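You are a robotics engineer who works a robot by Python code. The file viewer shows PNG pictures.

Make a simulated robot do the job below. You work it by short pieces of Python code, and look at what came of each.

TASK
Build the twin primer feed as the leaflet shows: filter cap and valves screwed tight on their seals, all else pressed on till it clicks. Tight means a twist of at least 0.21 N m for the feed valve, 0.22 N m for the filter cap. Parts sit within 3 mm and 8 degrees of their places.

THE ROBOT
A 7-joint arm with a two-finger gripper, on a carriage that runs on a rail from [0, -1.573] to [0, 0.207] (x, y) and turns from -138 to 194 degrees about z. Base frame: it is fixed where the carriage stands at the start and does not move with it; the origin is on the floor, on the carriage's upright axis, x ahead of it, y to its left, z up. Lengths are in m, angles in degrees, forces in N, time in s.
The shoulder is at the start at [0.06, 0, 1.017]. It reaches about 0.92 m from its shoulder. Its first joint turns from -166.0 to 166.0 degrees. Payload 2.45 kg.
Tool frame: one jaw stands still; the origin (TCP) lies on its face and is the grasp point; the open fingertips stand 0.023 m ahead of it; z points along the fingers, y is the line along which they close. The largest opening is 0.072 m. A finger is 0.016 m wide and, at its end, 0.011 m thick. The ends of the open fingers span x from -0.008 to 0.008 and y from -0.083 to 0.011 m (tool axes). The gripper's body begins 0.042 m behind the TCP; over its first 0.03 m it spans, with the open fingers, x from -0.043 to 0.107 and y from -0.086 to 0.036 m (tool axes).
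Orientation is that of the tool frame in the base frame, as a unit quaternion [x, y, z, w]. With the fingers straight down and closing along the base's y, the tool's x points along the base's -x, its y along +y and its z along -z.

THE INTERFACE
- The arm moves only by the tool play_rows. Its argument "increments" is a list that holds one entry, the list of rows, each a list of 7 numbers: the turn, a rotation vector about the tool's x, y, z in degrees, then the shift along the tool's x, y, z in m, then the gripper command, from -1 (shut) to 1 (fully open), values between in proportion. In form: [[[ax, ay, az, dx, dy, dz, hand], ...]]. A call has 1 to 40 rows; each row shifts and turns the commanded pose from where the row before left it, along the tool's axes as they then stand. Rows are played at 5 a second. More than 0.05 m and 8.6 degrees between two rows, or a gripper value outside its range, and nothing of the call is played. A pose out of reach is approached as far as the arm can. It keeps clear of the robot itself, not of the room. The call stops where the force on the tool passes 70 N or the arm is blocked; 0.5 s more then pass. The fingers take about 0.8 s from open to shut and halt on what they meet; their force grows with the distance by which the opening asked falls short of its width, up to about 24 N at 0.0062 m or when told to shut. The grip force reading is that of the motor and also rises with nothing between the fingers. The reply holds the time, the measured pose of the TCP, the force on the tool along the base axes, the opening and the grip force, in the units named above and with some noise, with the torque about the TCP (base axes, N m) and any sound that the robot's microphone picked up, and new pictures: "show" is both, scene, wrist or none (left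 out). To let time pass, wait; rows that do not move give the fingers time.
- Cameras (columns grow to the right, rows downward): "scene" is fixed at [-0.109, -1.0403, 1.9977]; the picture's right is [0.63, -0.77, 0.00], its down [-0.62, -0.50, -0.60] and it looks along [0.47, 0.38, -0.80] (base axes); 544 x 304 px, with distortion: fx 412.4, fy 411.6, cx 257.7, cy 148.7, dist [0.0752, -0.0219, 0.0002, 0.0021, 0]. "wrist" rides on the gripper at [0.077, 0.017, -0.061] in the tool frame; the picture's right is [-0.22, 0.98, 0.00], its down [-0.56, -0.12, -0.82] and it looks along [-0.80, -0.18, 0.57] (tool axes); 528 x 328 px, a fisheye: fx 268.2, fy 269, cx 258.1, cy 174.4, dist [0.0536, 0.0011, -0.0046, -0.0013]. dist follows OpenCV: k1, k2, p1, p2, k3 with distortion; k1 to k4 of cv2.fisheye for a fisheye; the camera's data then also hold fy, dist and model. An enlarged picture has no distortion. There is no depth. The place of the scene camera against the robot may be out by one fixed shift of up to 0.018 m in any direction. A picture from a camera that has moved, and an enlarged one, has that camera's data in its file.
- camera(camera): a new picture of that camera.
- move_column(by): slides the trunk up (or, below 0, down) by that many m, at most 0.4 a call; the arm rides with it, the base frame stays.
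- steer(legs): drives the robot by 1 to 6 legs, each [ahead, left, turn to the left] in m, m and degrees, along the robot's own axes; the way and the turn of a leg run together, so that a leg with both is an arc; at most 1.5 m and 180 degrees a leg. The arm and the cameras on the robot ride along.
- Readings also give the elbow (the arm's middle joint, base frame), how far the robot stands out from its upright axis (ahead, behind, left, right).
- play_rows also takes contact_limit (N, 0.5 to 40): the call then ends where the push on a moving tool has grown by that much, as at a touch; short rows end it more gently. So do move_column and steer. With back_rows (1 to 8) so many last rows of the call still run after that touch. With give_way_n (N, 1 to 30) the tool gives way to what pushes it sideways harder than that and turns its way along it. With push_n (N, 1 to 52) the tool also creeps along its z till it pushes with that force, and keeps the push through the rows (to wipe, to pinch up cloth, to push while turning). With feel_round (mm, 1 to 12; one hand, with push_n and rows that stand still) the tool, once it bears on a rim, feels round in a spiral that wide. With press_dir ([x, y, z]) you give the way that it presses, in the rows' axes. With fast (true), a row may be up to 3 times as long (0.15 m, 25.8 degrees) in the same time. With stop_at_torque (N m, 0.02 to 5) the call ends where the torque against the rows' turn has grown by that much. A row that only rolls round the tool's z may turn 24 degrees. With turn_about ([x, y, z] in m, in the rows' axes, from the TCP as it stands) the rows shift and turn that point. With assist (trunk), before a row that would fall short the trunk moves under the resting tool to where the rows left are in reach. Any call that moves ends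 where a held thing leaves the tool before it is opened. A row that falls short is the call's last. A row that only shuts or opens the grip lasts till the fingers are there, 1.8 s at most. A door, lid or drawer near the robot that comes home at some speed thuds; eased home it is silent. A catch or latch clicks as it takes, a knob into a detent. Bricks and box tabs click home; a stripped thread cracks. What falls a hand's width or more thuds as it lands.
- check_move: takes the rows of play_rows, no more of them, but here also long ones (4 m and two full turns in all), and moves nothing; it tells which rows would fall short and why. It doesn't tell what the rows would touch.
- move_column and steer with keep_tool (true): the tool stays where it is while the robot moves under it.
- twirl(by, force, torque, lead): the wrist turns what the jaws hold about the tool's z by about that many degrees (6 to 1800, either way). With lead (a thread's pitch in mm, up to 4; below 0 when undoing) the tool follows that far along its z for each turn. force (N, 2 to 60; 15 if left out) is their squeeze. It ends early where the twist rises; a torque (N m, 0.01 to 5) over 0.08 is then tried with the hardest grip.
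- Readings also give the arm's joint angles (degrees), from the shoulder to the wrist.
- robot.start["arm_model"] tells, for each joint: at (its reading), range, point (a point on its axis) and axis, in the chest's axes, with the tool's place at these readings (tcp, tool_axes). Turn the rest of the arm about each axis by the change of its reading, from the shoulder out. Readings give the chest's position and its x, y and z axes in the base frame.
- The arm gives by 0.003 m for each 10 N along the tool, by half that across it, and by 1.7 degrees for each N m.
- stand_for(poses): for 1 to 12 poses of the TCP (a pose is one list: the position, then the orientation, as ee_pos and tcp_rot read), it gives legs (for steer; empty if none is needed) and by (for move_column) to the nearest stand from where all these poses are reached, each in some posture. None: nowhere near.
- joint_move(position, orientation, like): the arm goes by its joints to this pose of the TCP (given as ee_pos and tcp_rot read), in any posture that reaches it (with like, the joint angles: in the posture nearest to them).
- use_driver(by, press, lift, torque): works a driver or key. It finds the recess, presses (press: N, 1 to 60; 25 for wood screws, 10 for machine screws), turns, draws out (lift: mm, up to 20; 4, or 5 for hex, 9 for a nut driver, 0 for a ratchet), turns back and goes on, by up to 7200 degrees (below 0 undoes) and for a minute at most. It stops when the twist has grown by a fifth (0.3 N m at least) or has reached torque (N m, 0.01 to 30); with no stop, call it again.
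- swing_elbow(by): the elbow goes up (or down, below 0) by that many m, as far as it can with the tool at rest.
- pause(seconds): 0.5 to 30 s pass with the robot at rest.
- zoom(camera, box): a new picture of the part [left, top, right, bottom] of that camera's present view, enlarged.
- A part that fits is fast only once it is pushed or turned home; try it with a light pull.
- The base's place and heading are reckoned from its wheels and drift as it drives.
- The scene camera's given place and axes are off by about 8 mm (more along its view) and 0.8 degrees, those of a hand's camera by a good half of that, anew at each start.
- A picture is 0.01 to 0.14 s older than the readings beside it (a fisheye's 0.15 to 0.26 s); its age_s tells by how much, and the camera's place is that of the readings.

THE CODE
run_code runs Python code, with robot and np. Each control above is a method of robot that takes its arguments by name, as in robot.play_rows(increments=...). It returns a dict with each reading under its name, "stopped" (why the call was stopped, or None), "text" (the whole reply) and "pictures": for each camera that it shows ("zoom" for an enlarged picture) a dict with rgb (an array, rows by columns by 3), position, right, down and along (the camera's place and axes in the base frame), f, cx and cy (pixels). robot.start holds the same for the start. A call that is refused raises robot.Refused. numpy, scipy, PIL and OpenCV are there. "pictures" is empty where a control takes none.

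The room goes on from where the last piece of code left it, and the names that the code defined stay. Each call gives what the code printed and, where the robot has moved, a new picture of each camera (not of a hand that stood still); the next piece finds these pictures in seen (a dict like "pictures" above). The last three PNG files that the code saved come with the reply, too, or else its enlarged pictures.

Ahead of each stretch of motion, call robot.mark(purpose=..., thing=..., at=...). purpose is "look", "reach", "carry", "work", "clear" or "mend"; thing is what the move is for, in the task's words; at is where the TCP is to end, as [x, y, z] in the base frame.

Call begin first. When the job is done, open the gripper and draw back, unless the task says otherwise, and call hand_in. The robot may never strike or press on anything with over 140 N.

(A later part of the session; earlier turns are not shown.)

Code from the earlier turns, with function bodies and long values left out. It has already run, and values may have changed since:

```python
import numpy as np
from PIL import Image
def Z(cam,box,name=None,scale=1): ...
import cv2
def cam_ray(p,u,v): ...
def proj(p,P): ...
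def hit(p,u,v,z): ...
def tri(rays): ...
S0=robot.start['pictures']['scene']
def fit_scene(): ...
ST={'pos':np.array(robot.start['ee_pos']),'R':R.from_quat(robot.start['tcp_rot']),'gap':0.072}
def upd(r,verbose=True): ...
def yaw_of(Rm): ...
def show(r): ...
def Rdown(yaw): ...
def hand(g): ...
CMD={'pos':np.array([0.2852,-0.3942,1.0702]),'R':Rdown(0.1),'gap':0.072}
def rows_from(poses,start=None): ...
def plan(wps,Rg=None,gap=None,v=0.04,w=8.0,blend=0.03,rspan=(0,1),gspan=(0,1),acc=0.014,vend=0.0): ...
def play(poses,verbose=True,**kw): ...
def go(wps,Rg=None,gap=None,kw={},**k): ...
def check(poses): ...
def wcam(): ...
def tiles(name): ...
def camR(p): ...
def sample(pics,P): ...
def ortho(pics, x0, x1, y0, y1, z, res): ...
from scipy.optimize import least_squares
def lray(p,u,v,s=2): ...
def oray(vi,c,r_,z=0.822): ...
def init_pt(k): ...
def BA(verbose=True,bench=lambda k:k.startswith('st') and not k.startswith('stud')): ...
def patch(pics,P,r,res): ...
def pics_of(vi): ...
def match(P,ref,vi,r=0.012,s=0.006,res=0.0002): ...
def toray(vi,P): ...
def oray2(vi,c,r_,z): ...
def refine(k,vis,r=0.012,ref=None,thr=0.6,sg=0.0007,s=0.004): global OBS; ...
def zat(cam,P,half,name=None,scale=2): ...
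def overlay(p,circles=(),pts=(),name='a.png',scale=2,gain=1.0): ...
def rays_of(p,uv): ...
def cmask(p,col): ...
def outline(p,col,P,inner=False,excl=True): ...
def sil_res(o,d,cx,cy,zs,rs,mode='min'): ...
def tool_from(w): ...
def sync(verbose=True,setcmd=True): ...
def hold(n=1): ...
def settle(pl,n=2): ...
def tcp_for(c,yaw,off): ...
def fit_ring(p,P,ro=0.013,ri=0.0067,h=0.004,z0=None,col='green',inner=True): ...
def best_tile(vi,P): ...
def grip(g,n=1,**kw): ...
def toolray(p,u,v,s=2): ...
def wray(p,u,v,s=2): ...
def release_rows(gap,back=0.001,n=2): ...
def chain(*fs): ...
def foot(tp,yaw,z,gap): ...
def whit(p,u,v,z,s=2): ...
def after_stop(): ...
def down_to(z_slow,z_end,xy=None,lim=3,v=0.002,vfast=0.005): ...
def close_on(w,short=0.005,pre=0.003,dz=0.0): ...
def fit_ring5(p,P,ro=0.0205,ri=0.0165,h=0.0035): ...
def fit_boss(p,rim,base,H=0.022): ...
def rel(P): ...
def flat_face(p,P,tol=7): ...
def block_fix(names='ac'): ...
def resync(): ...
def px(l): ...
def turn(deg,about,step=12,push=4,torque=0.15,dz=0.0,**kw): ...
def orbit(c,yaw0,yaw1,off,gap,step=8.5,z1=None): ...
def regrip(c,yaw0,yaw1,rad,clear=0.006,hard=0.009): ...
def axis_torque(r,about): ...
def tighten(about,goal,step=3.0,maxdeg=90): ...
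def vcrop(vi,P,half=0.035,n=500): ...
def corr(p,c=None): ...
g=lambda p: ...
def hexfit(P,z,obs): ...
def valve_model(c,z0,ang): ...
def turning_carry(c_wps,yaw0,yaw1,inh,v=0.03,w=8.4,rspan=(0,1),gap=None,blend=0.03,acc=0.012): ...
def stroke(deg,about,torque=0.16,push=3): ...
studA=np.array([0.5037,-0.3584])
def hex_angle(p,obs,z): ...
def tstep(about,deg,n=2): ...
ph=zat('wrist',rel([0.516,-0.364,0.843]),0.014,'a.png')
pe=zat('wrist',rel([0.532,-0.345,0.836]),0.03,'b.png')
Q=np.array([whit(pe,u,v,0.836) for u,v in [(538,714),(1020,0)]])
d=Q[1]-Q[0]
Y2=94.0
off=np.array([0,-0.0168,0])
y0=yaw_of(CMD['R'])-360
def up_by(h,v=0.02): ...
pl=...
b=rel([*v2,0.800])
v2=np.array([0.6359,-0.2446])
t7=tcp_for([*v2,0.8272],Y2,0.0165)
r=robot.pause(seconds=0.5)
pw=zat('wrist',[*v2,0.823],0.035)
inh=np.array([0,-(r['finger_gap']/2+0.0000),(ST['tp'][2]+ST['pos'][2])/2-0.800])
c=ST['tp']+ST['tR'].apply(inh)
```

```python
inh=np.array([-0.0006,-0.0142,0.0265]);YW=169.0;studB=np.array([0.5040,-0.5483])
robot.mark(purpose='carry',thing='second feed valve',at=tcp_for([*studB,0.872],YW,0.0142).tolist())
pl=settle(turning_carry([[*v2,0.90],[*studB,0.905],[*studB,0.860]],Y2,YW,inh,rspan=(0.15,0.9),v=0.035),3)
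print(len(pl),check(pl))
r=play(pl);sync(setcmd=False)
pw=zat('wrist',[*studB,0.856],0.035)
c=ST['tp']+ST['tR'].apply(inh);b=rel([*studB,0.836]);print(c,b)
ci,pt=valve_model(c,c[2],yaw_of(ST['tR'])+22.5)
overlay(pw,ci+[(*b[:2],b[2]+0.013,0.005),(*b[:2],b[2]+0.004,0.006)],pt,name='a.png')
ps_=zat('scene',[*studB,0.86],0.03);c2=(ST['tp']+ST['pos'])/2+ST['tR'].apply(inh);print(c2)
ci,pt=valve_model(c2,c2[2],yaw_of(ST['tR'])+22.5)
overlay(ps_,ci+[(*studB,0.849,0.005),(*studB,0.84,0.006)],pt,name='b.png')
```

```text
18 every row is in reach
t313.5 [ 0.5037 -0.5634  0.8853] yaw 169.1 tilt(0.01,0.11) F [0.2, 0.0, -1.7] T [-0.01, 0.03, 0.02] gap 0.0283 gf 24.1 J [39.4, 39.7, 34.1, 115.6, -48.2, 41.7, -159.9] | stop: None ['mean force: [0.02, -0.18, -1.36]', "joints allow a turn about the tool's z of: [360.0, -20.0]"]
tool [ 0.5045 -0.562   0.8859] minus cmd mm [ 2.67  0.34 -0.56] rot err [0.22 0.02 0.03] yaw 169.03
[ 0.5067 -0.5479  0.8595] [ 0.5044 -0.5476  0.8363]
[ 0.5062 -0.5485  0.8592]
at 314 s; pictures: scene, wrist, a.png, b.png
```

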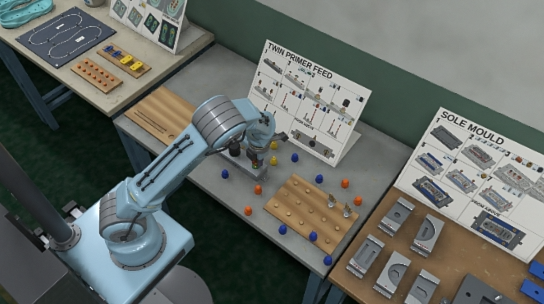

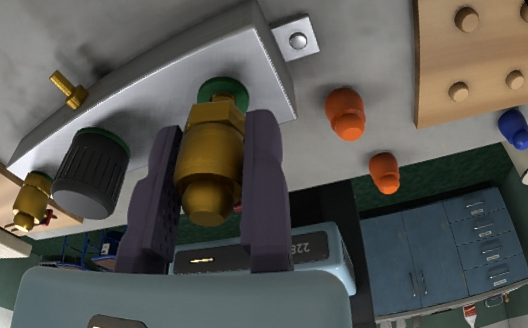

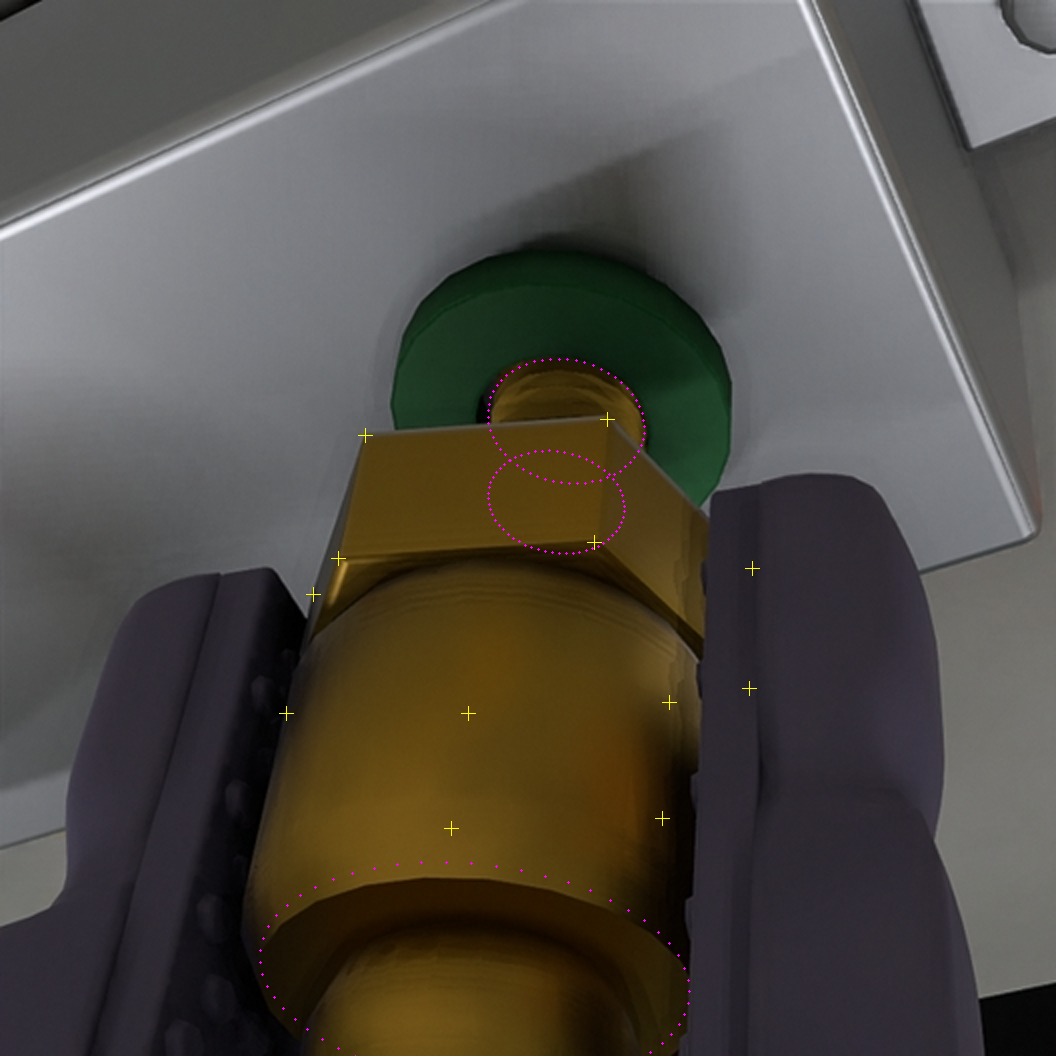

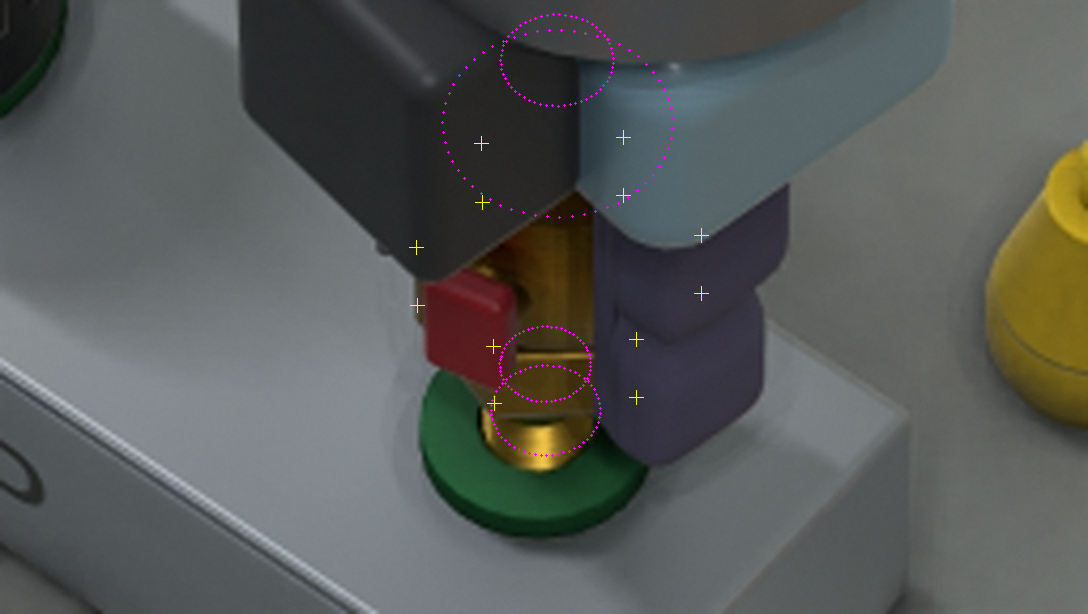

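```python
r=down_to(0.878,0.864,CMD['pos'][:2]+[-0.0024,0.0003],lim=4,v=0.002)
sync(setcmd=False)
vb=(ST['tp']+ST['pos'])/2+ST['tR'].apply(inh);print('valve bottom',vb)
ps_=zat('scene',[*studB,0.85],0.02,'a.png')
if 0.8435<vb[2]<0.8472:
    robot.mark(purpose='work',thing='second feed valve',at=[*studB,0.867])
    AB=[-0.0005,-0.0142,0]
    r=stroke(360,AB)
    r=robot.pause(seconds=0.5);upd(r);resync()
    print('valve bottom',CMD['pos']+CMD['R'].apply(inh))
    ps_=zat('scene',[*studB,0.85],0.02,'b.png')
```

```text
t315.3 [ 0.501  -0.5627  0.8716] yaw 169.1 tilt(0.01,0.11) F [-0.3, 1.0, 0.1] T [-0.03, 0.03, 0.01] gap 0.0283 gf 24.0 J [38.6, 40.8, 32.8, 116.3, -49.1, 39.5, -157.9] | stop: stopped in row 6: the force on the tool changed by as much as was asked; the commanded pose now lies on the row's line, as far along as the tool got ["joints allow a turn about the tool's z of: [360.0, -20.0]", "stopped in row 6: the force on the tool changed by as much as was asked; the commanded pose now lies on the row's line, as far along as the tool got"]
tool [ 0.5009 -0.5637  0.8727] minus cmd mm [ 1.43 -1.64  0.57] rot err [ 0.33 -0.03  0.18] yaw 169.18
valve bottom [ 0.503  -0.549   0.8458]
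t320.9 [ 0.5057 -0.5344  0.8716] yaw -11.0 tilt(0.10,-0.13) F [-1.2, 3.3, 2.5] T [0.0, 0.03, -0.01] gap 0.0279 gf 24.0 J [2.7, 36.6, -10.4, 116.7, 5.0, 32.0, -19.7] | stop: None ["joints allow a turn about the tool's z of: [310.0, -210.0]"]
t326.0 [ 0.5004 -0.5632  0.87  ] yaw 169.0 tilt(0.03,0.34) F [-0.8, 2.2, 2.5] T [-0.06, 0.0, 0.01] gap 0.0285 gf 23.4 J [-25.8, 52.7, -57.8, 116.4, 46.8, 58.1, 106.6] | stop: None ["joints allow a turn about the tool's z of: [130.0, -360.0]"]
t326.6 [ 0.5004 -0.5632  0.87  ] yaw 168.9 tilt(0.03,0.34) F [-0.3, 2.9, 2.3] T [-0.01, 0.0, 0.03] gap 0.0285 gf 23.5 J [-25.9, 52.7, -57.8, 116.4, 46.9, 58.1, 106.6] | stop: None ['mean force: [0.18, 2.38, 2.6]']
valve bottom [ 0.5026 -0.5485  0.8439]
at 327 s; pictures: scene, wrist, a.png, b.png
```

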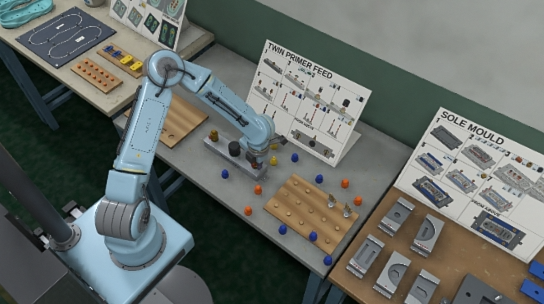

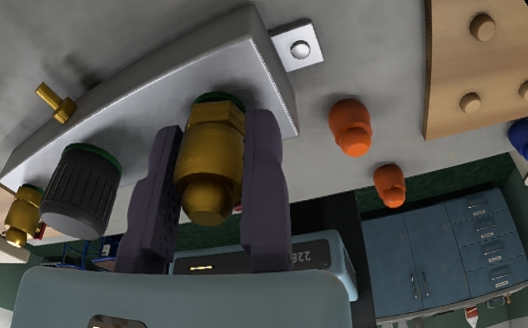

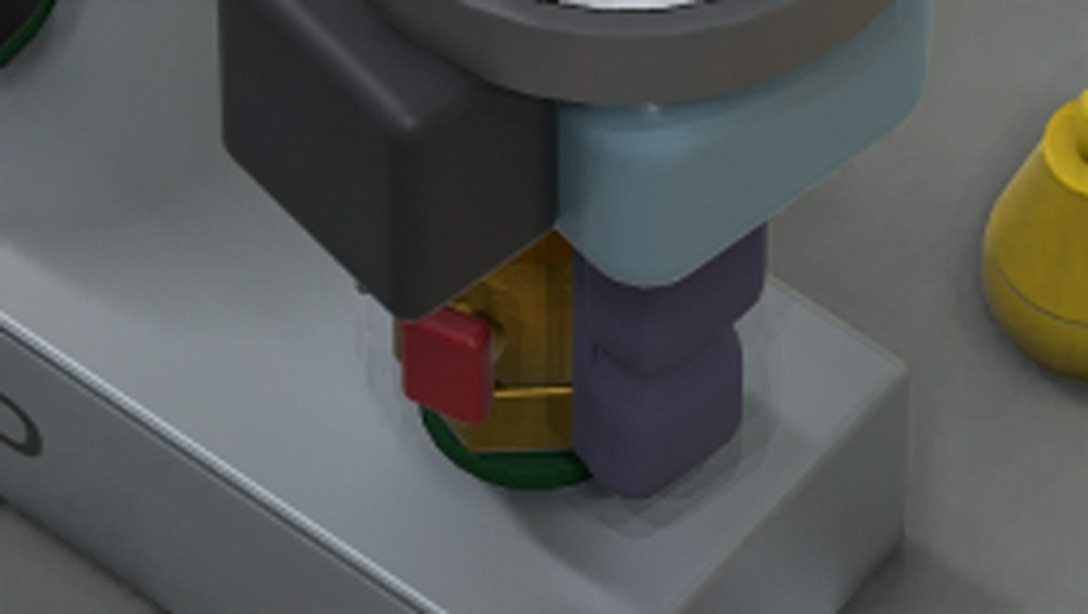

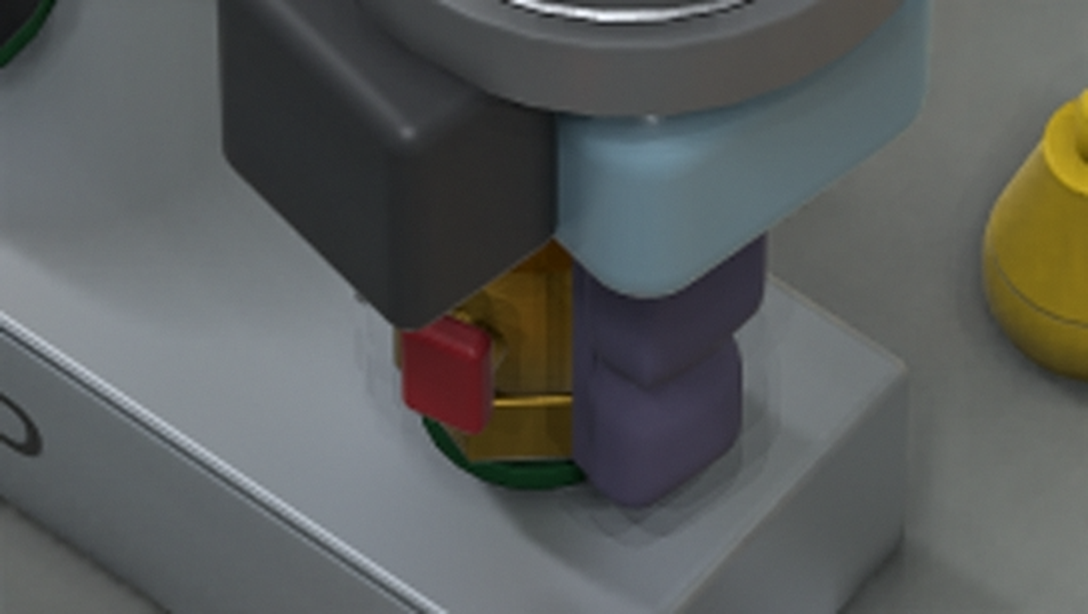

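```python
studB=np.array([0.5034,-0.5485]);AB=[0,-0.0142,0]
r=regrip(np.r_[studB,0.8712],169,529,0.0143,clear=0.0135,hard=0.012)
r=stroke(360,AB)
assert not r['stopped']
r=regrip(np.r_[studB,0.8695],169,529,0.0143,clear=0.0135,hard=0.012)
r=turn(320,AB,step=8.5,push=3,torque=0.15)
if not r['stopped']: r=turn(70,AB,step=2.5,push=3,torque=0.15)
r=robot.pause(seconds=0.5);upd(r);resync();sync(setcmd=False)
pw=zat('wrist',[*studB,0.85],0.035,'a.png');ps_=zat('scene',[*studB,0.85],0.02,'b.png')
```

```text
t338.1 [ 0.5017 -0.5614  0.8706] yaw 169.4 tilt(0.09,-0.24) F [0.3, 1.5, 0.4] T [0.02, 0.0, 0.01] gap 0.0282 gf 23.7 J [40.3, 41.9, 35.4, 116.4, -53.3, 40.6, -155.2] | stop: None ['mean force: [-0.13, 0.9, -0.07]', "joints allow a turn about the tool's z of: [360.0, -20.0]"]
t342.9 [ 0.5055 -0.5335  0.8688] yaw -10.9 tilt(-0.35,-0.08) F [-6.3, 2.6, 2.4] T [-0.02, 0.05, -0.06] gap 0.0282 gf 23.8 J [5.4, 36.8, -6.7, 116.5, 0.3, 31.9, -15.4] | stop: None ["joints allow a turn about the tool's z of: [310.0, -210.0]"]
t347.7 [ 0.5013 -0.5634  0.8681] yaw 169.7 tilt(0.01,0.11) F [-1.1, -0.1, 1.9] T [-0.04, -0.02, 0.08] gap 0.0282 gf 24.2 J [-24.1, 51.0, -54.5, 116.3, 45.7, 54.8, 108.7] | stop: None ["joints allow a turn about the tool's z of: [130.0, -360.0]"]
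t358.8 [ 0.5014 -0.5625  0.8672] yaw 168.7 tilt(0.19,-0.36) F [1.5, 2.1, 0.8] T [0.01, 0.0, 0.0] gap 0.0287 gf 24.1 J [41.1, 42.5, 36.7, 116.5, -55.4, 41.2, -152.9] | stop: None ['mean force: [0.51, 0.73, 0.01]', "joints allow a turn about the tool's z of: [360.0, -30.0]"]
t366.9 [ 0.5098 -0.5606  0.8663] yaw -151.4 tilt(-0.14,0.08) F [-0.8, 3.6, 2.2] T [0.27, 0.02, 0.0] gap 0.0287 gf 23.9 J [-16.9, 45.9, -42.5, 114.5, 37.3, 46.3, 81.8] | stop: None ["joints allow a turn about the tool's z of: [170.0, -340.0]"]
t371.3 [ 0.501  -0.5625  0.8663] yaw 165.3 tilt(0.00,-0.00) F [0.5, 0.3, 1.0] T [0.02, 0.07, -0.06] gap 0.0287 gf 24.3 J [-23.8, 50.8, -53.7, 116.6, 45.7, 53.7, 113.4] | stop: stopped in row 18: the torque grew by the amount asked; the commanded pose is now the measured one ["joints allow a turn about the tool's z of: [130.0, -360.0]", 'stopped in row 18: the torque grew by the amount asked; the commanded pose is now the measured one']
t371.8 [ 0.501  -0.5625  0.8663] yaw 165.4 tilt(0.00,-0.00) F [0.2, 0.8, 0.0] T [-0.01, -0.15, 0.0] gap 0.0287 gf 23.9 J [-23.8, 50.7, -53.7, 116.6, 45.7, 53.7, 113.3] | stop: None ['mean force: [-0.14, 0.22, 0.29]']
tool [ 0.5009 -0.5623  0.8654] minus cmd mm [-0.03  0.11 -0.45] rot err [-0.02 -0.03 -0.  ] yaw 165.40
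at 372 s; pictures: scene, wrist, a.png, b.png
```

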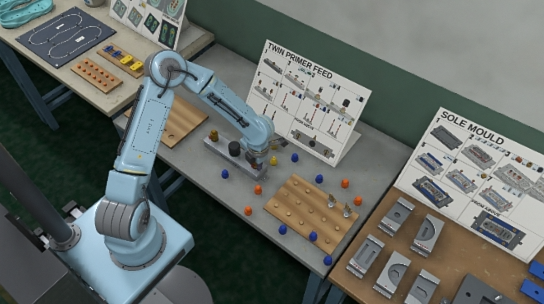

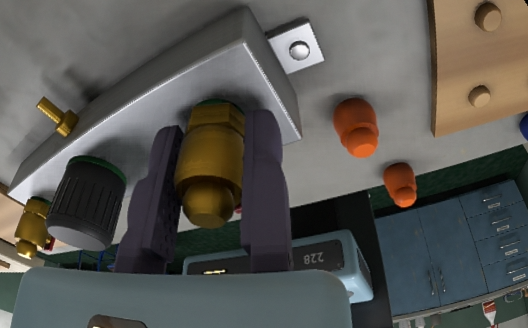

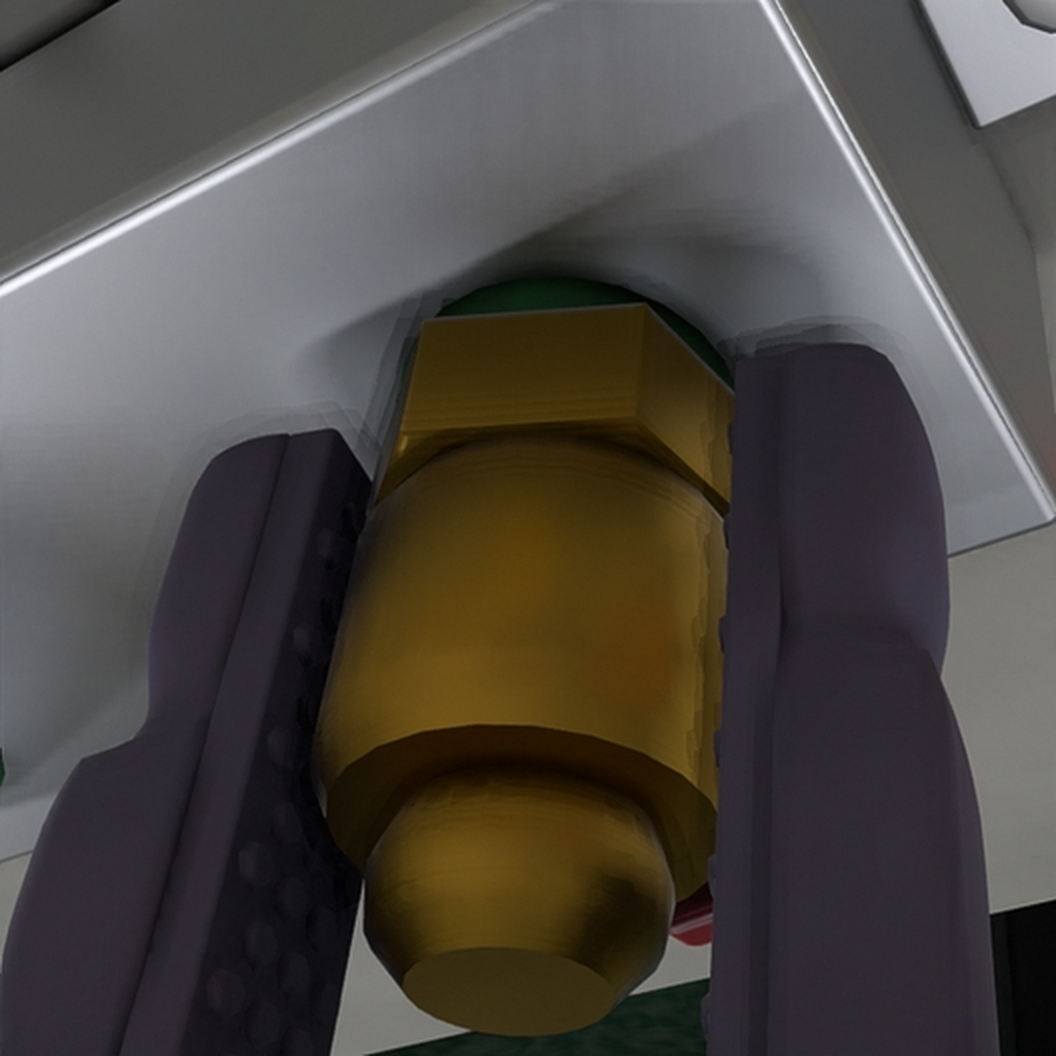

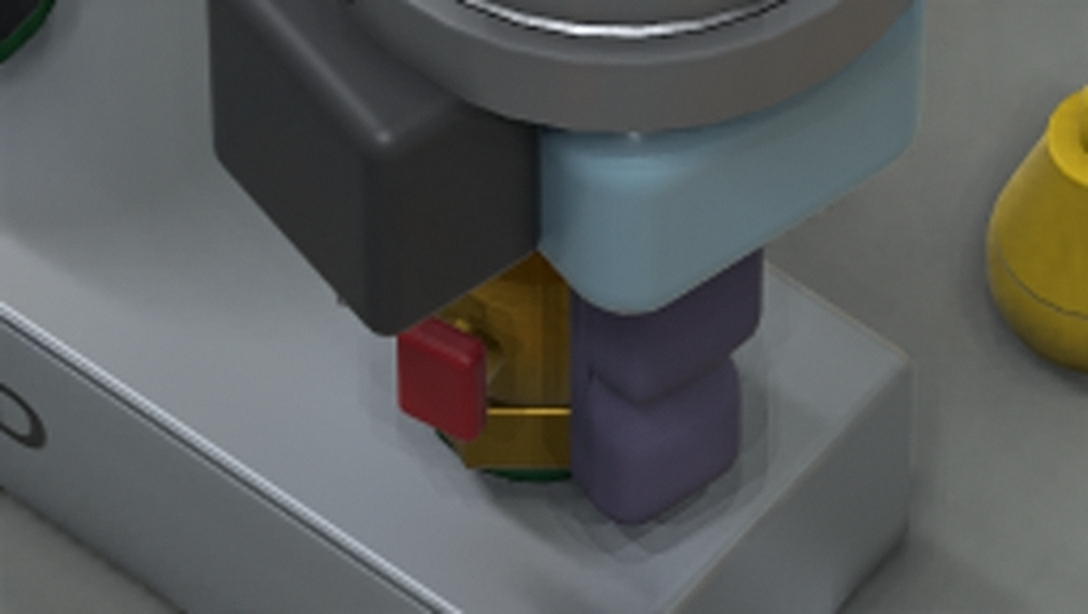

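```python
print(hex_angle(pw,[(424,319),(645,303)],0.840))
for i in range(4):
    r=tstep(AB,2,n=1)
    if axis_torque(r,AB)>0.42: break
Ts=[]
for i in range(2):
    r=robot.pause(seconds=0.5);upd(r,False);Ts.append(axis_torque(r,AB))
print(Ts);sync(setcmd=False)
pw=zat('wrist',[*studB,0.85],0.035,'a.png')
```

```text
(np.float64(8.19002423754948), np.float64(0.01544349388274054))
yaw 164.0 T 0.187 [-0.03, -0.08, 0.2] [-1.04, -0.24, 0.18] 0.0287 23.4 None []
yaw 162.2 T 0.218 [-0.03, 0.05, 0.22] [-0.43, -0.78, 0.05] 0.0287 23.7 None []
yaw 160.4 T 0.348 [-0.04, 0.02, 0.37] [-1.52, 0.42, -0.3] 0.0287 23.8 None []
yaw 158.4 T 0.332 [-0.01, -0.06, 0.33] [0.16, -0.02, 0.38] 0.0287 23.8 None []
[np.float64(0.28567398212482226), np.float64(0.25784388067748887)]
tool [ 0.4987 -0.5616  0.8656] minus cmd mm [-2.27  0.83 -0.23] rot err [ 0.04  0.2  -7.21] yaw 158.20
at 376 s; pictures: scene, wrist, a.png
```

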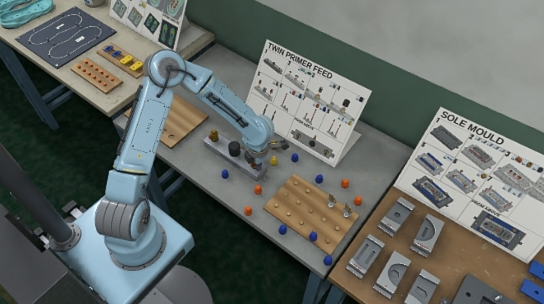

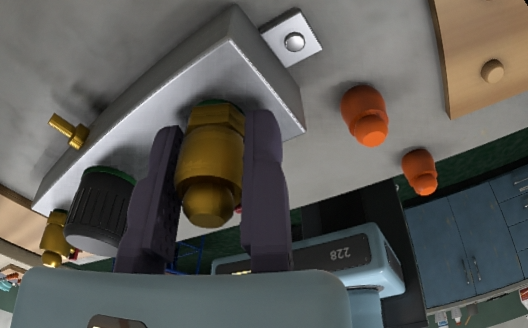

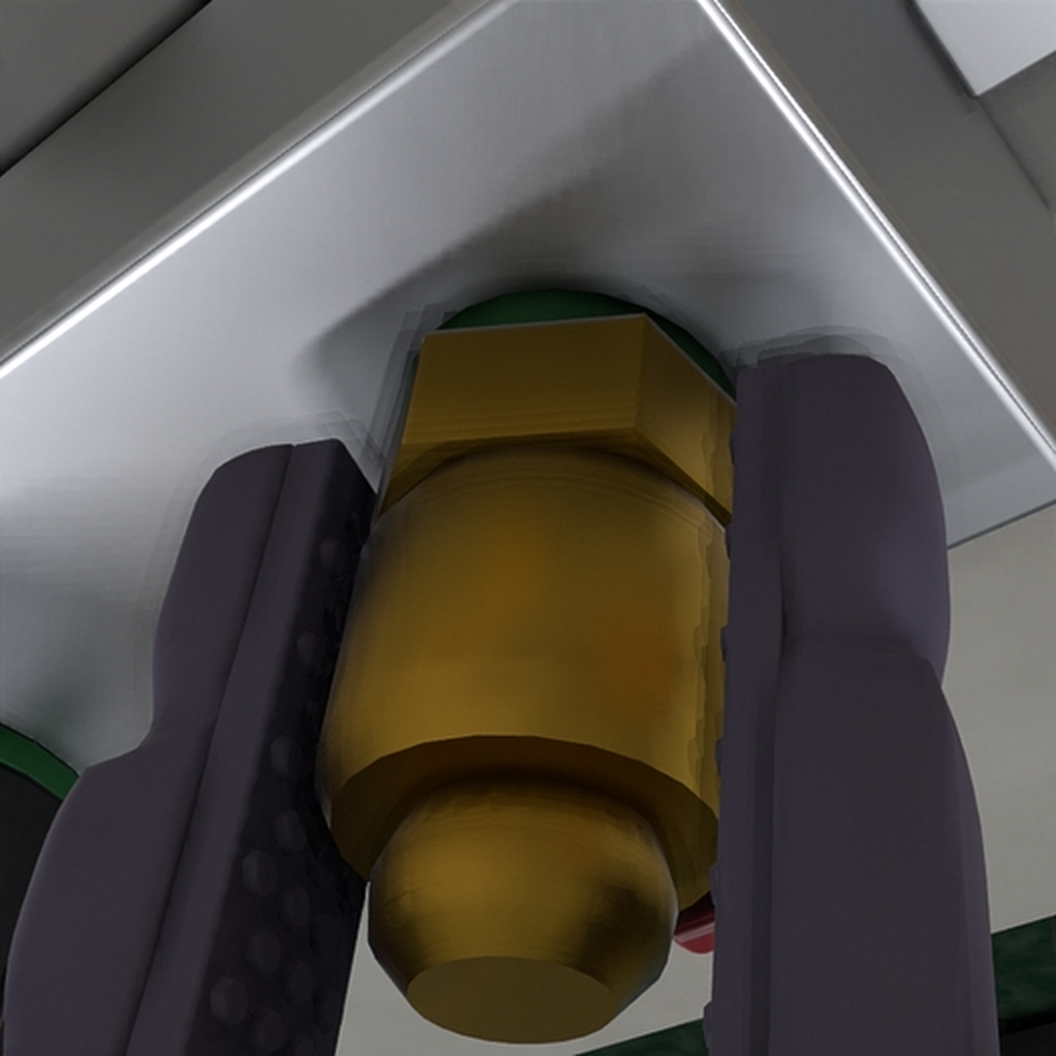

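```python
r=tstep(AB,1.5,n=1)
# profile of a segment from stored close views
P1=np.array([0.4235,-0.4755,0.816])
cand=[vcrop(5,P1,0.025),vcrop(7,P1,0.025),vcrop(9,P1,0.025),vcrop(1,P1,0.025)]
Image.fromarray(np.vstack([np.hstack([cand[0]['rgb'],cand[1]['rgb']]),np.hstack([cand[2]['rgb'],cand[3]['rgb']])])).save('a.png')
sync(setcmd=False)
po=zat('wrist',[0.447,-0.602,0.816],0.025,'b.png')
P2=np.array([0.573,-0.574,0.818]);P3=np.array([0.631,-0.531,0.818])
cy=[vcrop(5,P2,0.028),vcrop(8,P3,0.028),vcrop(5,P3,0.028),vcrop(0,P3,0.028)]
Image.fromarray(np.vstack([np.hstack([cy[0]['rgb'],cy[1]['rgb']]),np.hstack([cy[2]['rgb'],cy[3]['rgb']])])).save('c.png')
```

```text
yaw 157.0 T 0.388 [0.02, 0.03, 0.4] [-1.12, -0.5, 0.07] 0.0287 23.9 None []
tool [ 0.4981 -0.5624  0.866 ] minus cmd mm [-2.85 -0.02  0.11] rot err [ 0.02  0.25 -8.33] yaw 157.07
at 376 s; pictures: scene, wrist, a.png, b.png, c.png
```

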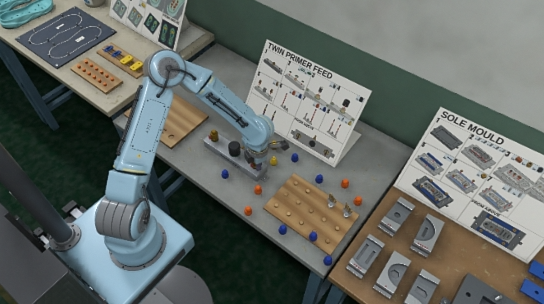

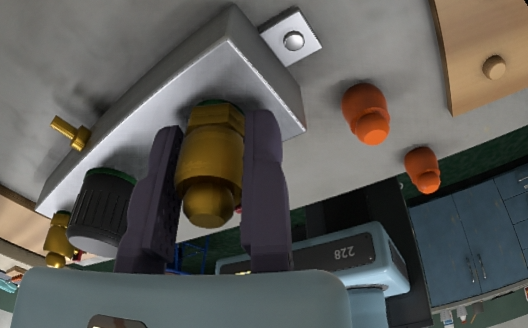

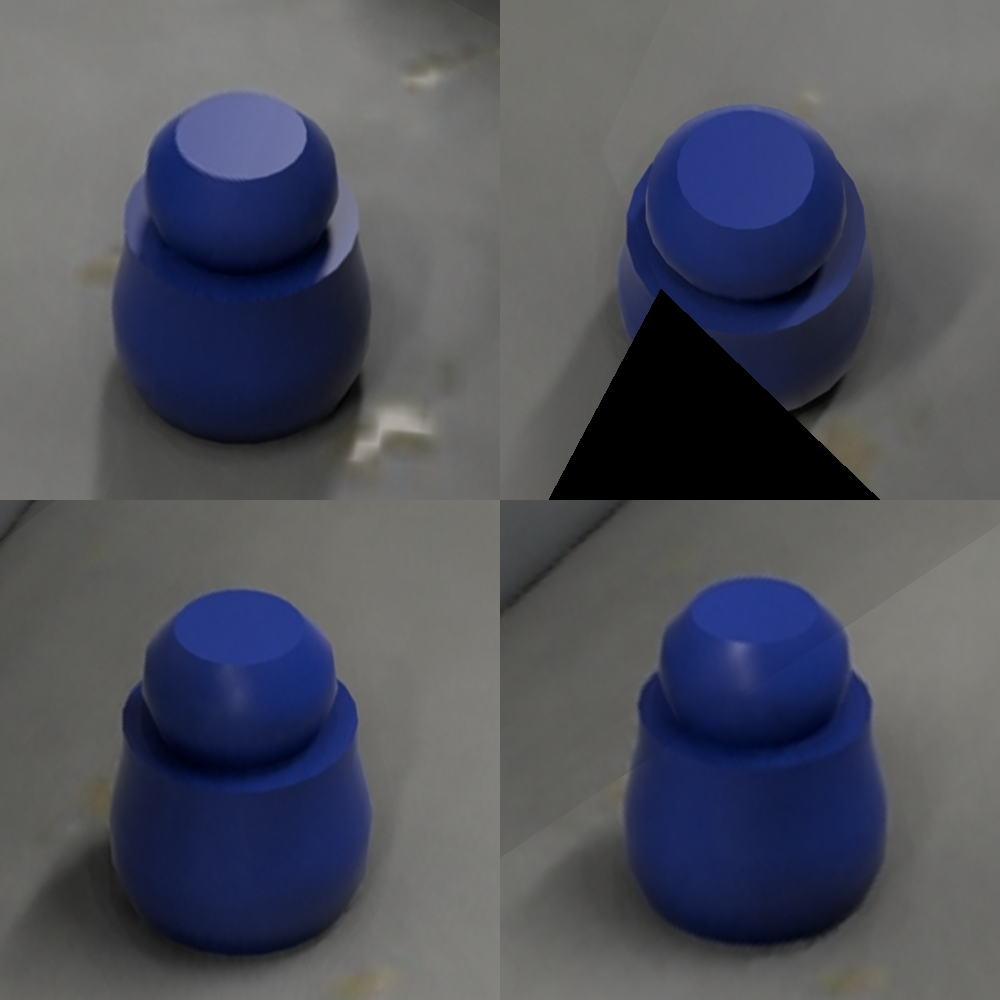

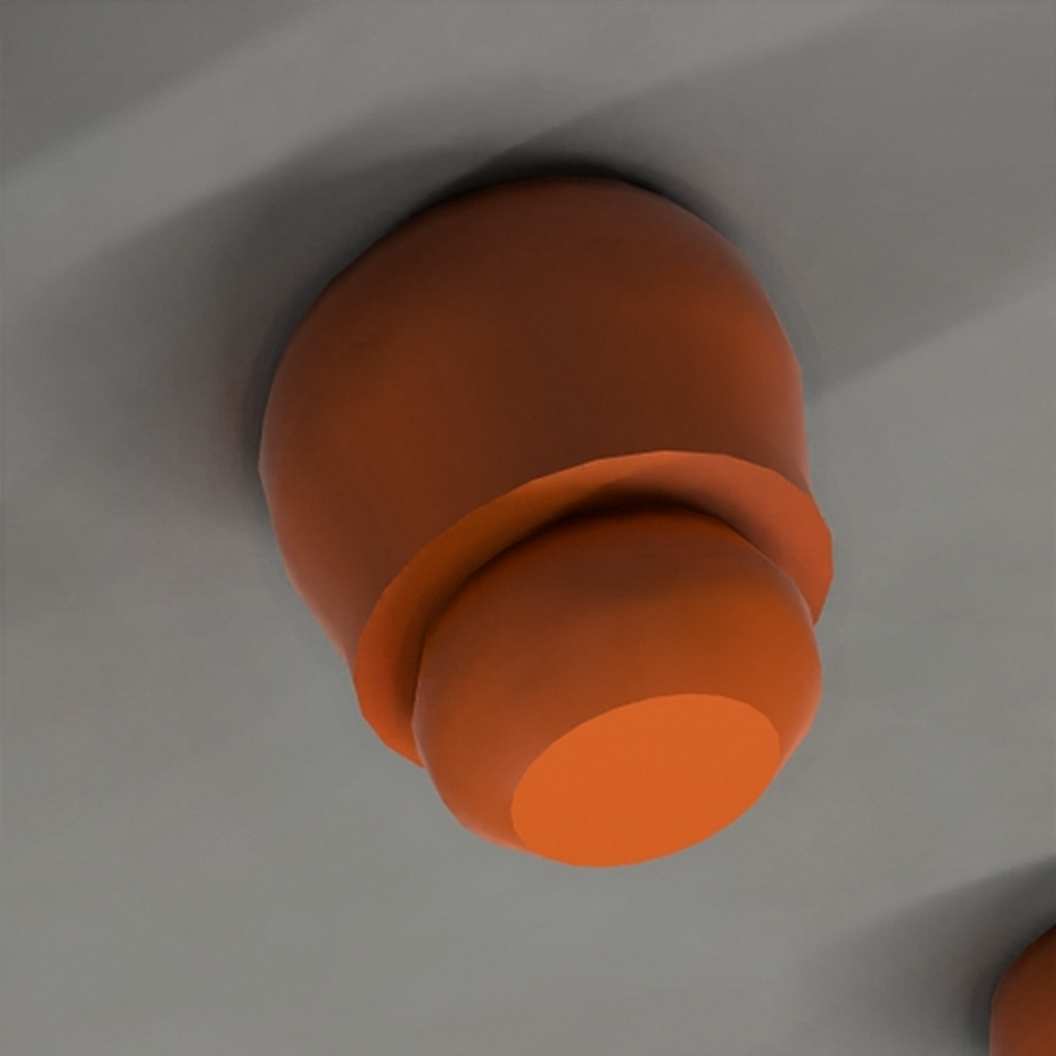

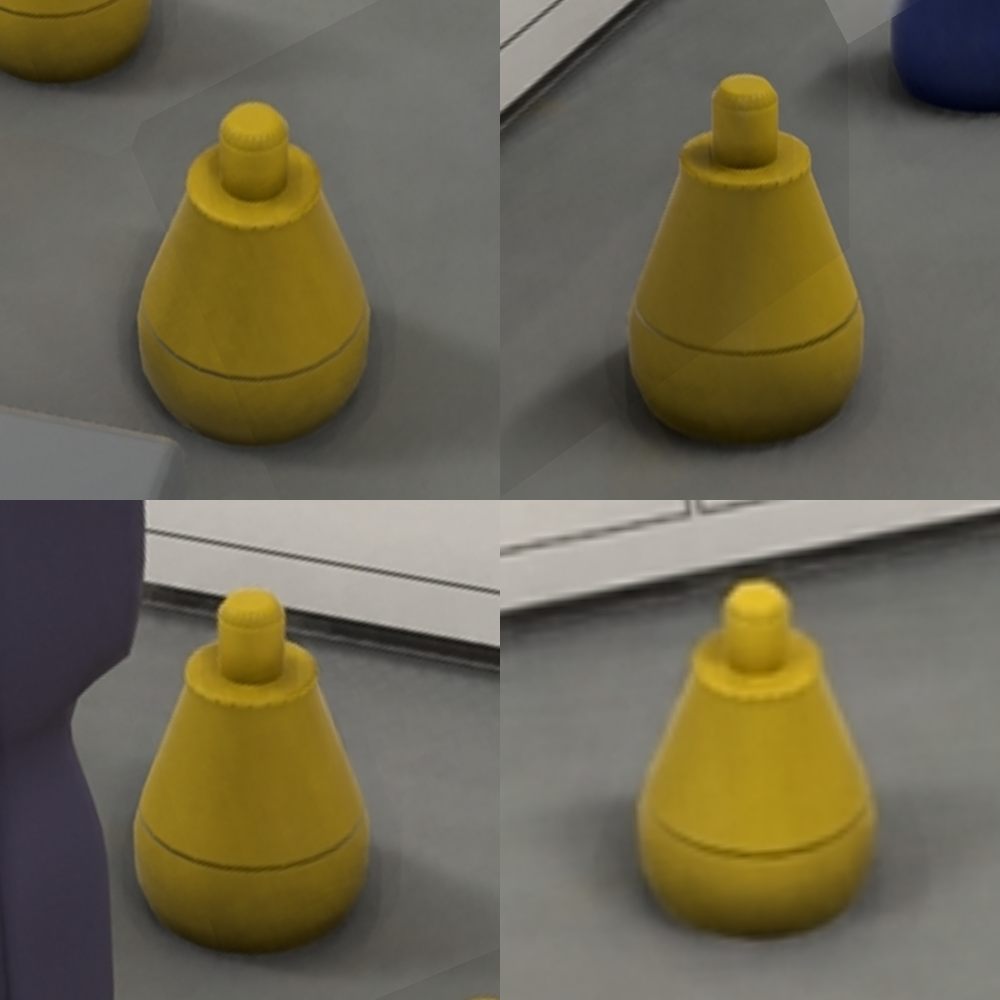

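```python
def clean_outline(p,col,P):
    pts=outline(p,col,P);m=cmask(p,col)
    h=cv2.cvtColor(cv2.GaussianBlur(p['rgb'],(0,0),0.8),cv2.COLOR_RGB2HSV).astype(int)
    fing=((h[...,0]>118)&(h[...,0]<165)&(h[...,1]>30)&(h[...,1]<125)&(h[...,2]<150)).astype(np.uint8)
    fing=cv2.morphologyEx(fing,cv2.MORPH_OPEN,np.ones((7,7),np.uint8));fing|=(p['rgb'].max(2)==0).astype(np.uint8)
    fing=cv2.dilate(fing,np.ones((9,9),np.uint8))
    k=fing[np.round(pts[:,1]).astype(int),np.round(pts[:,0]).astype(int)]==0
    return pts[k]
HK=np.array([0,0.002,0.0045,0.007,0.010,0.013,0.016,0.019])
def seg_profile(q):
    rk=q[:8];hs,rs,hc,rb,ht=q[8:13]
    z1=np.linspace(0,hs,43);r1=np.interp(z1,np.r_[HK,hs],np.r_[rk,rs])
    z2=np.linspace(hs+0.001,ht,24);r2=np.sqrt(np.maximum(rb**2-(z2-hc)**2,1e-8))
    return np.r_[z1,z2],np.r_[r1,r2]
D_=[rays_of(p,clean_outline(p,'blue',P1)) for p in cand]+[rays_of(po,clean_outline(po,'orange',[0.447,-0.602,0.816]))]
q0=np.array([0.0115,0.0124,0.0129,0.0131,0.0129,0.0122,0.0113,0.011,0.021,0.0111,0.026,0.009,0.0326])
def f(x):
    zs,rs=seg_profile(x[:13]);c=x[13:].reshape(-1,3)
    return np.r_[np.concatenate([sil_res(*d,c[i,0],c[i,1],zs+0.8+c[i,2],rs) for i,d in enumerate(D_)]),c[:,2]*1.5,(x[:13]-q0)*0.2,np.diff(x[:8],2)*0.3]
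s=least_squares(f,np.r_[q0,np.tile([0.4235,-0.4755,0],4),0.447,-0.602,0],loss='soft_l1',f_scale=0.0002,x_scale=0.001)
print(s.x[:13],s.x[13:].reshape(-1,3),np.median(np.abs(s.fun)));SEG=seg_profile(s.x[:13]);SEGQ=s.x[:13]
def noz_profile(q):
    z1=np.linspace(0,q[5],60);r1=np.interp(z1,[0,0.002,0.005,q[3],q[5]],[q[0],q[1],q[2],q[4],q[6]])
    z2=np.linspace(q[5],q[8],16);r2=np.interp(z2,[q[5],q[8]-0.0015,q[8]],[q[7],q[7],q[7]-0.0012])
    return np.r_[z1,z2],np.r_[r1,r2]
D2=[rays_of(p,clean_outline(p,'yellow',P)) for p,P in zip(cy,(P2,P3,P3,P3))]
n0=np.array([0.0115,0.0124,0.013,0.011,0.0128,0.030,0.007,0.0035,0.038])
def f(x):
    zs,rs=noz_profile(x[:9]);c=x[9:].reshape(-1,3)
    return np.r_[np.concatenate([sil_res(*d,c[i,0],c[i,1],zs+0.8+c[i,2],rs) for i,d in enumerate(D2)]),c[:,2]*1.5,(x[:9]-n0)*0.1]
s=least_squares(f,np.r_[n0,*P2[:2],0,np.tile([*P3[:2],0],3)],loss='soft_l1',f_scale=0.0002,x_scale=0.001)
print(s.x[:9],s.x[9:].reshape(-1,3),np.median(np.abs(s.fun)));NOZ=noz_profile(s.x[:9])
PROF={'blue':SEG,'orange':SEG,'yellow':NOZ}
def fit_part(p,col,P,free_z=False,hmin=None):
    zs,rs=PROF[col];o,d=rays_of(p,clean_outline(p,col,np.array(P)+[0,0,0.016]))
    f=lambda x:sil_res(o,d,x[0],x[1],zs+(x[2] if free_z else P[2]),rs)
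    s=least_squares(f,np.array(P,float),loss='soft_l1',f_scale=0.001,x_scale=0.001)
    s=least_squares(f,s.x,loss='cauchy',f_scale=0.0002,x_scale=0.001)
    return s.x,float(np.median(np.abs(s.fun))),len(d)
PARTS={}
for k,col,(u,v),z in [('blue1','blue',(225,173),0.8),('blue2','blue',(294,157),0.8),('blue3','blue',(283,229),0.8),('blue4','blue',(313,236),0.806),('blue5','blue',(328,260),0.8),('blue6','blue',(319,178),0.8),('or1','orange',(258,189),0.8),('or2','orange',(248,211),0.8),('or3','orange',(345,183),0.8),('or4','orange',(358,201),0.8),('yel1','yellow',(274,145),0.8),('yel2','yellow',(274,160),0.8)]:
    P=hit(corr(S0),u,v,z+0.016);P[2]=z
    p=zat('scene',P+[0,0,0.016],0.03)
    try:
        x,e,n=fit_part(p,col,P);PARTS[k]=(col,x);print(k,x,round(e,5),n)
    except Exception as ex: print(k,P,ex);PARTS[k]=(col,P)
```

```text
[0.0101 0.0106 0.0114 0.0121 0.0119 0.0109 0.0105 0.0105 0.0212 0.011  0.0257 0.0088 0.0323] [[ 0.4213 -0.4721 -0.0064]
 [ 0.4219 -0.4744 -0.0022]
 [ 0.4224 -0.4696  0.003 ]
 [ 0.4199 -0.4693  0.0046]
 [ 0.4476 -0.6059  0.0018]] 0.00024870931236937923
[0.012  0.0123 0.0127 0.0094 0.0123 0.029  0.0062 0.0033 0.0372] [[ 0.5723 -0.5748  0.0006]
 [ 0.6326 -0.5341 -0.0005]
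 [ 0.6307 -0.5313  0.    ]
 [ 0.6322 -0.5323  0.0001]] 0.00019864338763557173
blue1 [ 0.422  -0.4764  0.8   ] 0.00047 305
blue2 [ 0.6299 -0.625   0.8   ] 0.00048 298
blue3 [ 0.3783 -0.7574  0.8   ] 0.00036 329
blue4 [ 0.4165 -0.8464  0.806 ] 0.00024 202
blue5 [ 0.3825 -0.9236  0.8   ] 0.00029 257
blue6 [ 0.6099 -0.7426  0.8   ] 0.00043 308
or1 [ 0.4442 -0.6057  0.8   ] 0.00026 307
or2 [ 0.3619 -0.6296  0.8   ] 0.00023 312
or3 [ 0.648 -0.822  0.8  ] 0.00026 310
or4 [ 0.6167 -0.89    0.8   ] 0.00026 316
yel1 [ 0.622  -0.5374  0.8   ] 0.00208 376
yel2 [ 0.5727 -0.5745  0.8   ] 0.00045 314
at 376 s; pictures: 641_zoom.png, 642_zoom.png, 643_zoom.png
```

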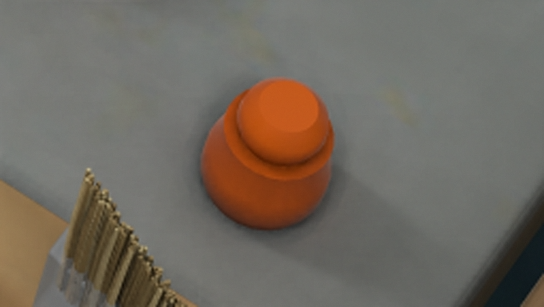

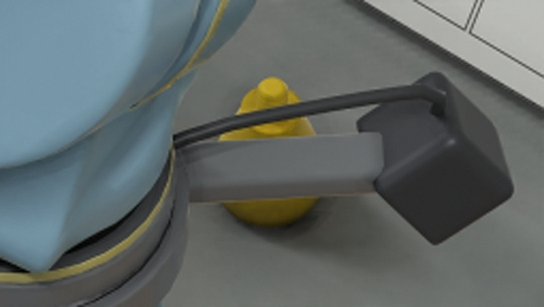

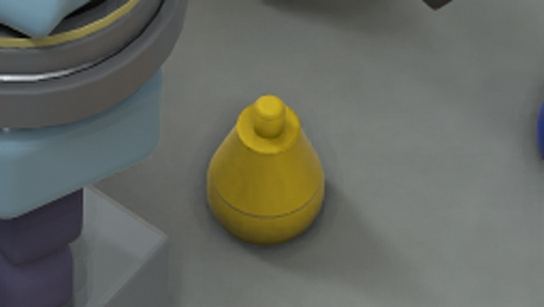

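```python
_cmask=cmask
def chroma(p,col):
    im=cv2.GaussianBlur(p['rgb'].astype(np.float32),(0,0),0.8);r_,g_,b_=im[...,0],im[...,1],im[...,2];S=im.sum(2)+20
    if col=='blue': return (b_-(0.7*r_+0.3*g_))/S
    if col=='orange': return (r_-g_)/S
    if col=='yellow': return (np.minimum(r_,g_*1.25)-b_)/S
def cmask(p,col):
    if col not in ('blue','orange','yellow'): return _cmask(p,col)
    c=chroma(p,col);thr={'blue':0.20,'orange':0.19,'yellow':0.22}[col]
    m=(c>thr).astype(np.uint8)
    return cv2.morphologyEx(m,cv2.MORPH_OPEN,np.ones((3,3),np.uint8))
def clean_outline(p,col,P):
    pts=outline(p,col,P)
    im=cv2.GaussianBlur(p['rgb'].astype(np.float32),(0,0),1.5);r_,g_,b_=im[...,0],im[...,1],im[...,2];S=im.sum(2)+20
    fing=(((r_-g_)/S>0.008)&((b_-g_)/S>0.035)&((b_-r_)/S<0.16)&((b_-r_)/S>0.01)).astype(np.uint8)
    fing=cv2.morphologyEx(fing,cv2.MORPH_OPEN,np.ones((9,9),np.uint8));fing|=(p['rgb'].max(2)==0).astype(np.uint8)
    fing=cv2.dilate(fing,np.ones((11,11),np.uint8))
    return pts[fing[np.round(pts[:,1]).astype(int),np.round(pts[:,0]).astype(int)]==0]
def draw_pts(p,pts,col=(255,255,0)):
    im=p['rgb'].copy()
    for u,v in pts: cv2.circle(im,(int(round(u)),int(round(v))),1,col,-1)
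    return im
srcs=[(cand[0],'blue',P1),(cand[2],'blue',P1),(cand[3],'blue',P1),(po,'orange',[0.447,-0.602,0.816])]
ims=[draw_pts(p,clean_outline(p,c,P))[:500,:500] for p,c,P in srcs]
Image.fromarray(np.vstack([np.hstack(ims[:2]),np.hstack(ims[2:])])).save('a.png')
D_=[rays_of(p,clean_outline(p,c,P)) for p,c,P in srcs]
def f(x):
    zs,rs=seg_profile(x[:13]);c=x[13:].reshape(-1,3)
    return np.r_[np.concatenate([sil_res(*d,c[i,0],c[i,1],zs+0.8+c[i,2],rs) for i,d in enumerate(D_)]),c[:,2]*0.5,(x[:13]-q0)*0.1,np.diff(x[:8],2)*0.3]
s=least_squares(f,np.r_[q0,np.tile([0.4235,-0.4755,0],3),0.445,-0.605,0],x_scale=0.001,loss=lambda z:np.where(np.arange(len(z))<len(z)-23,np.array([2*(np.sqrt(1+z)-1),1/np.sqrt(1+z),-0.5*(1+z)**-1.5]),np.array([z*30,30+0*z,0*z])),f_scale=0.0002)
print(s.x[:13],s.x[13:].reshape(-1,3),np.median(np.abs(s.fun)))
```

```text
[0.0105 0.0112 0.012  0.0124 0.0122 0.0116 0.0111 0.0107 0.0216 0.0112 0.0269 0.0085 0.0326] [[ 0.4221 -0.4755 -0.0003]
 [ 0.4236 -0.4731 -0.    ]
 [ 0.4228 -0.4752  0.0001]
 [ 0.4468 -0.6058  0.0005]] 0.00023110311786068462
at 376 s; pictures: a.png
```

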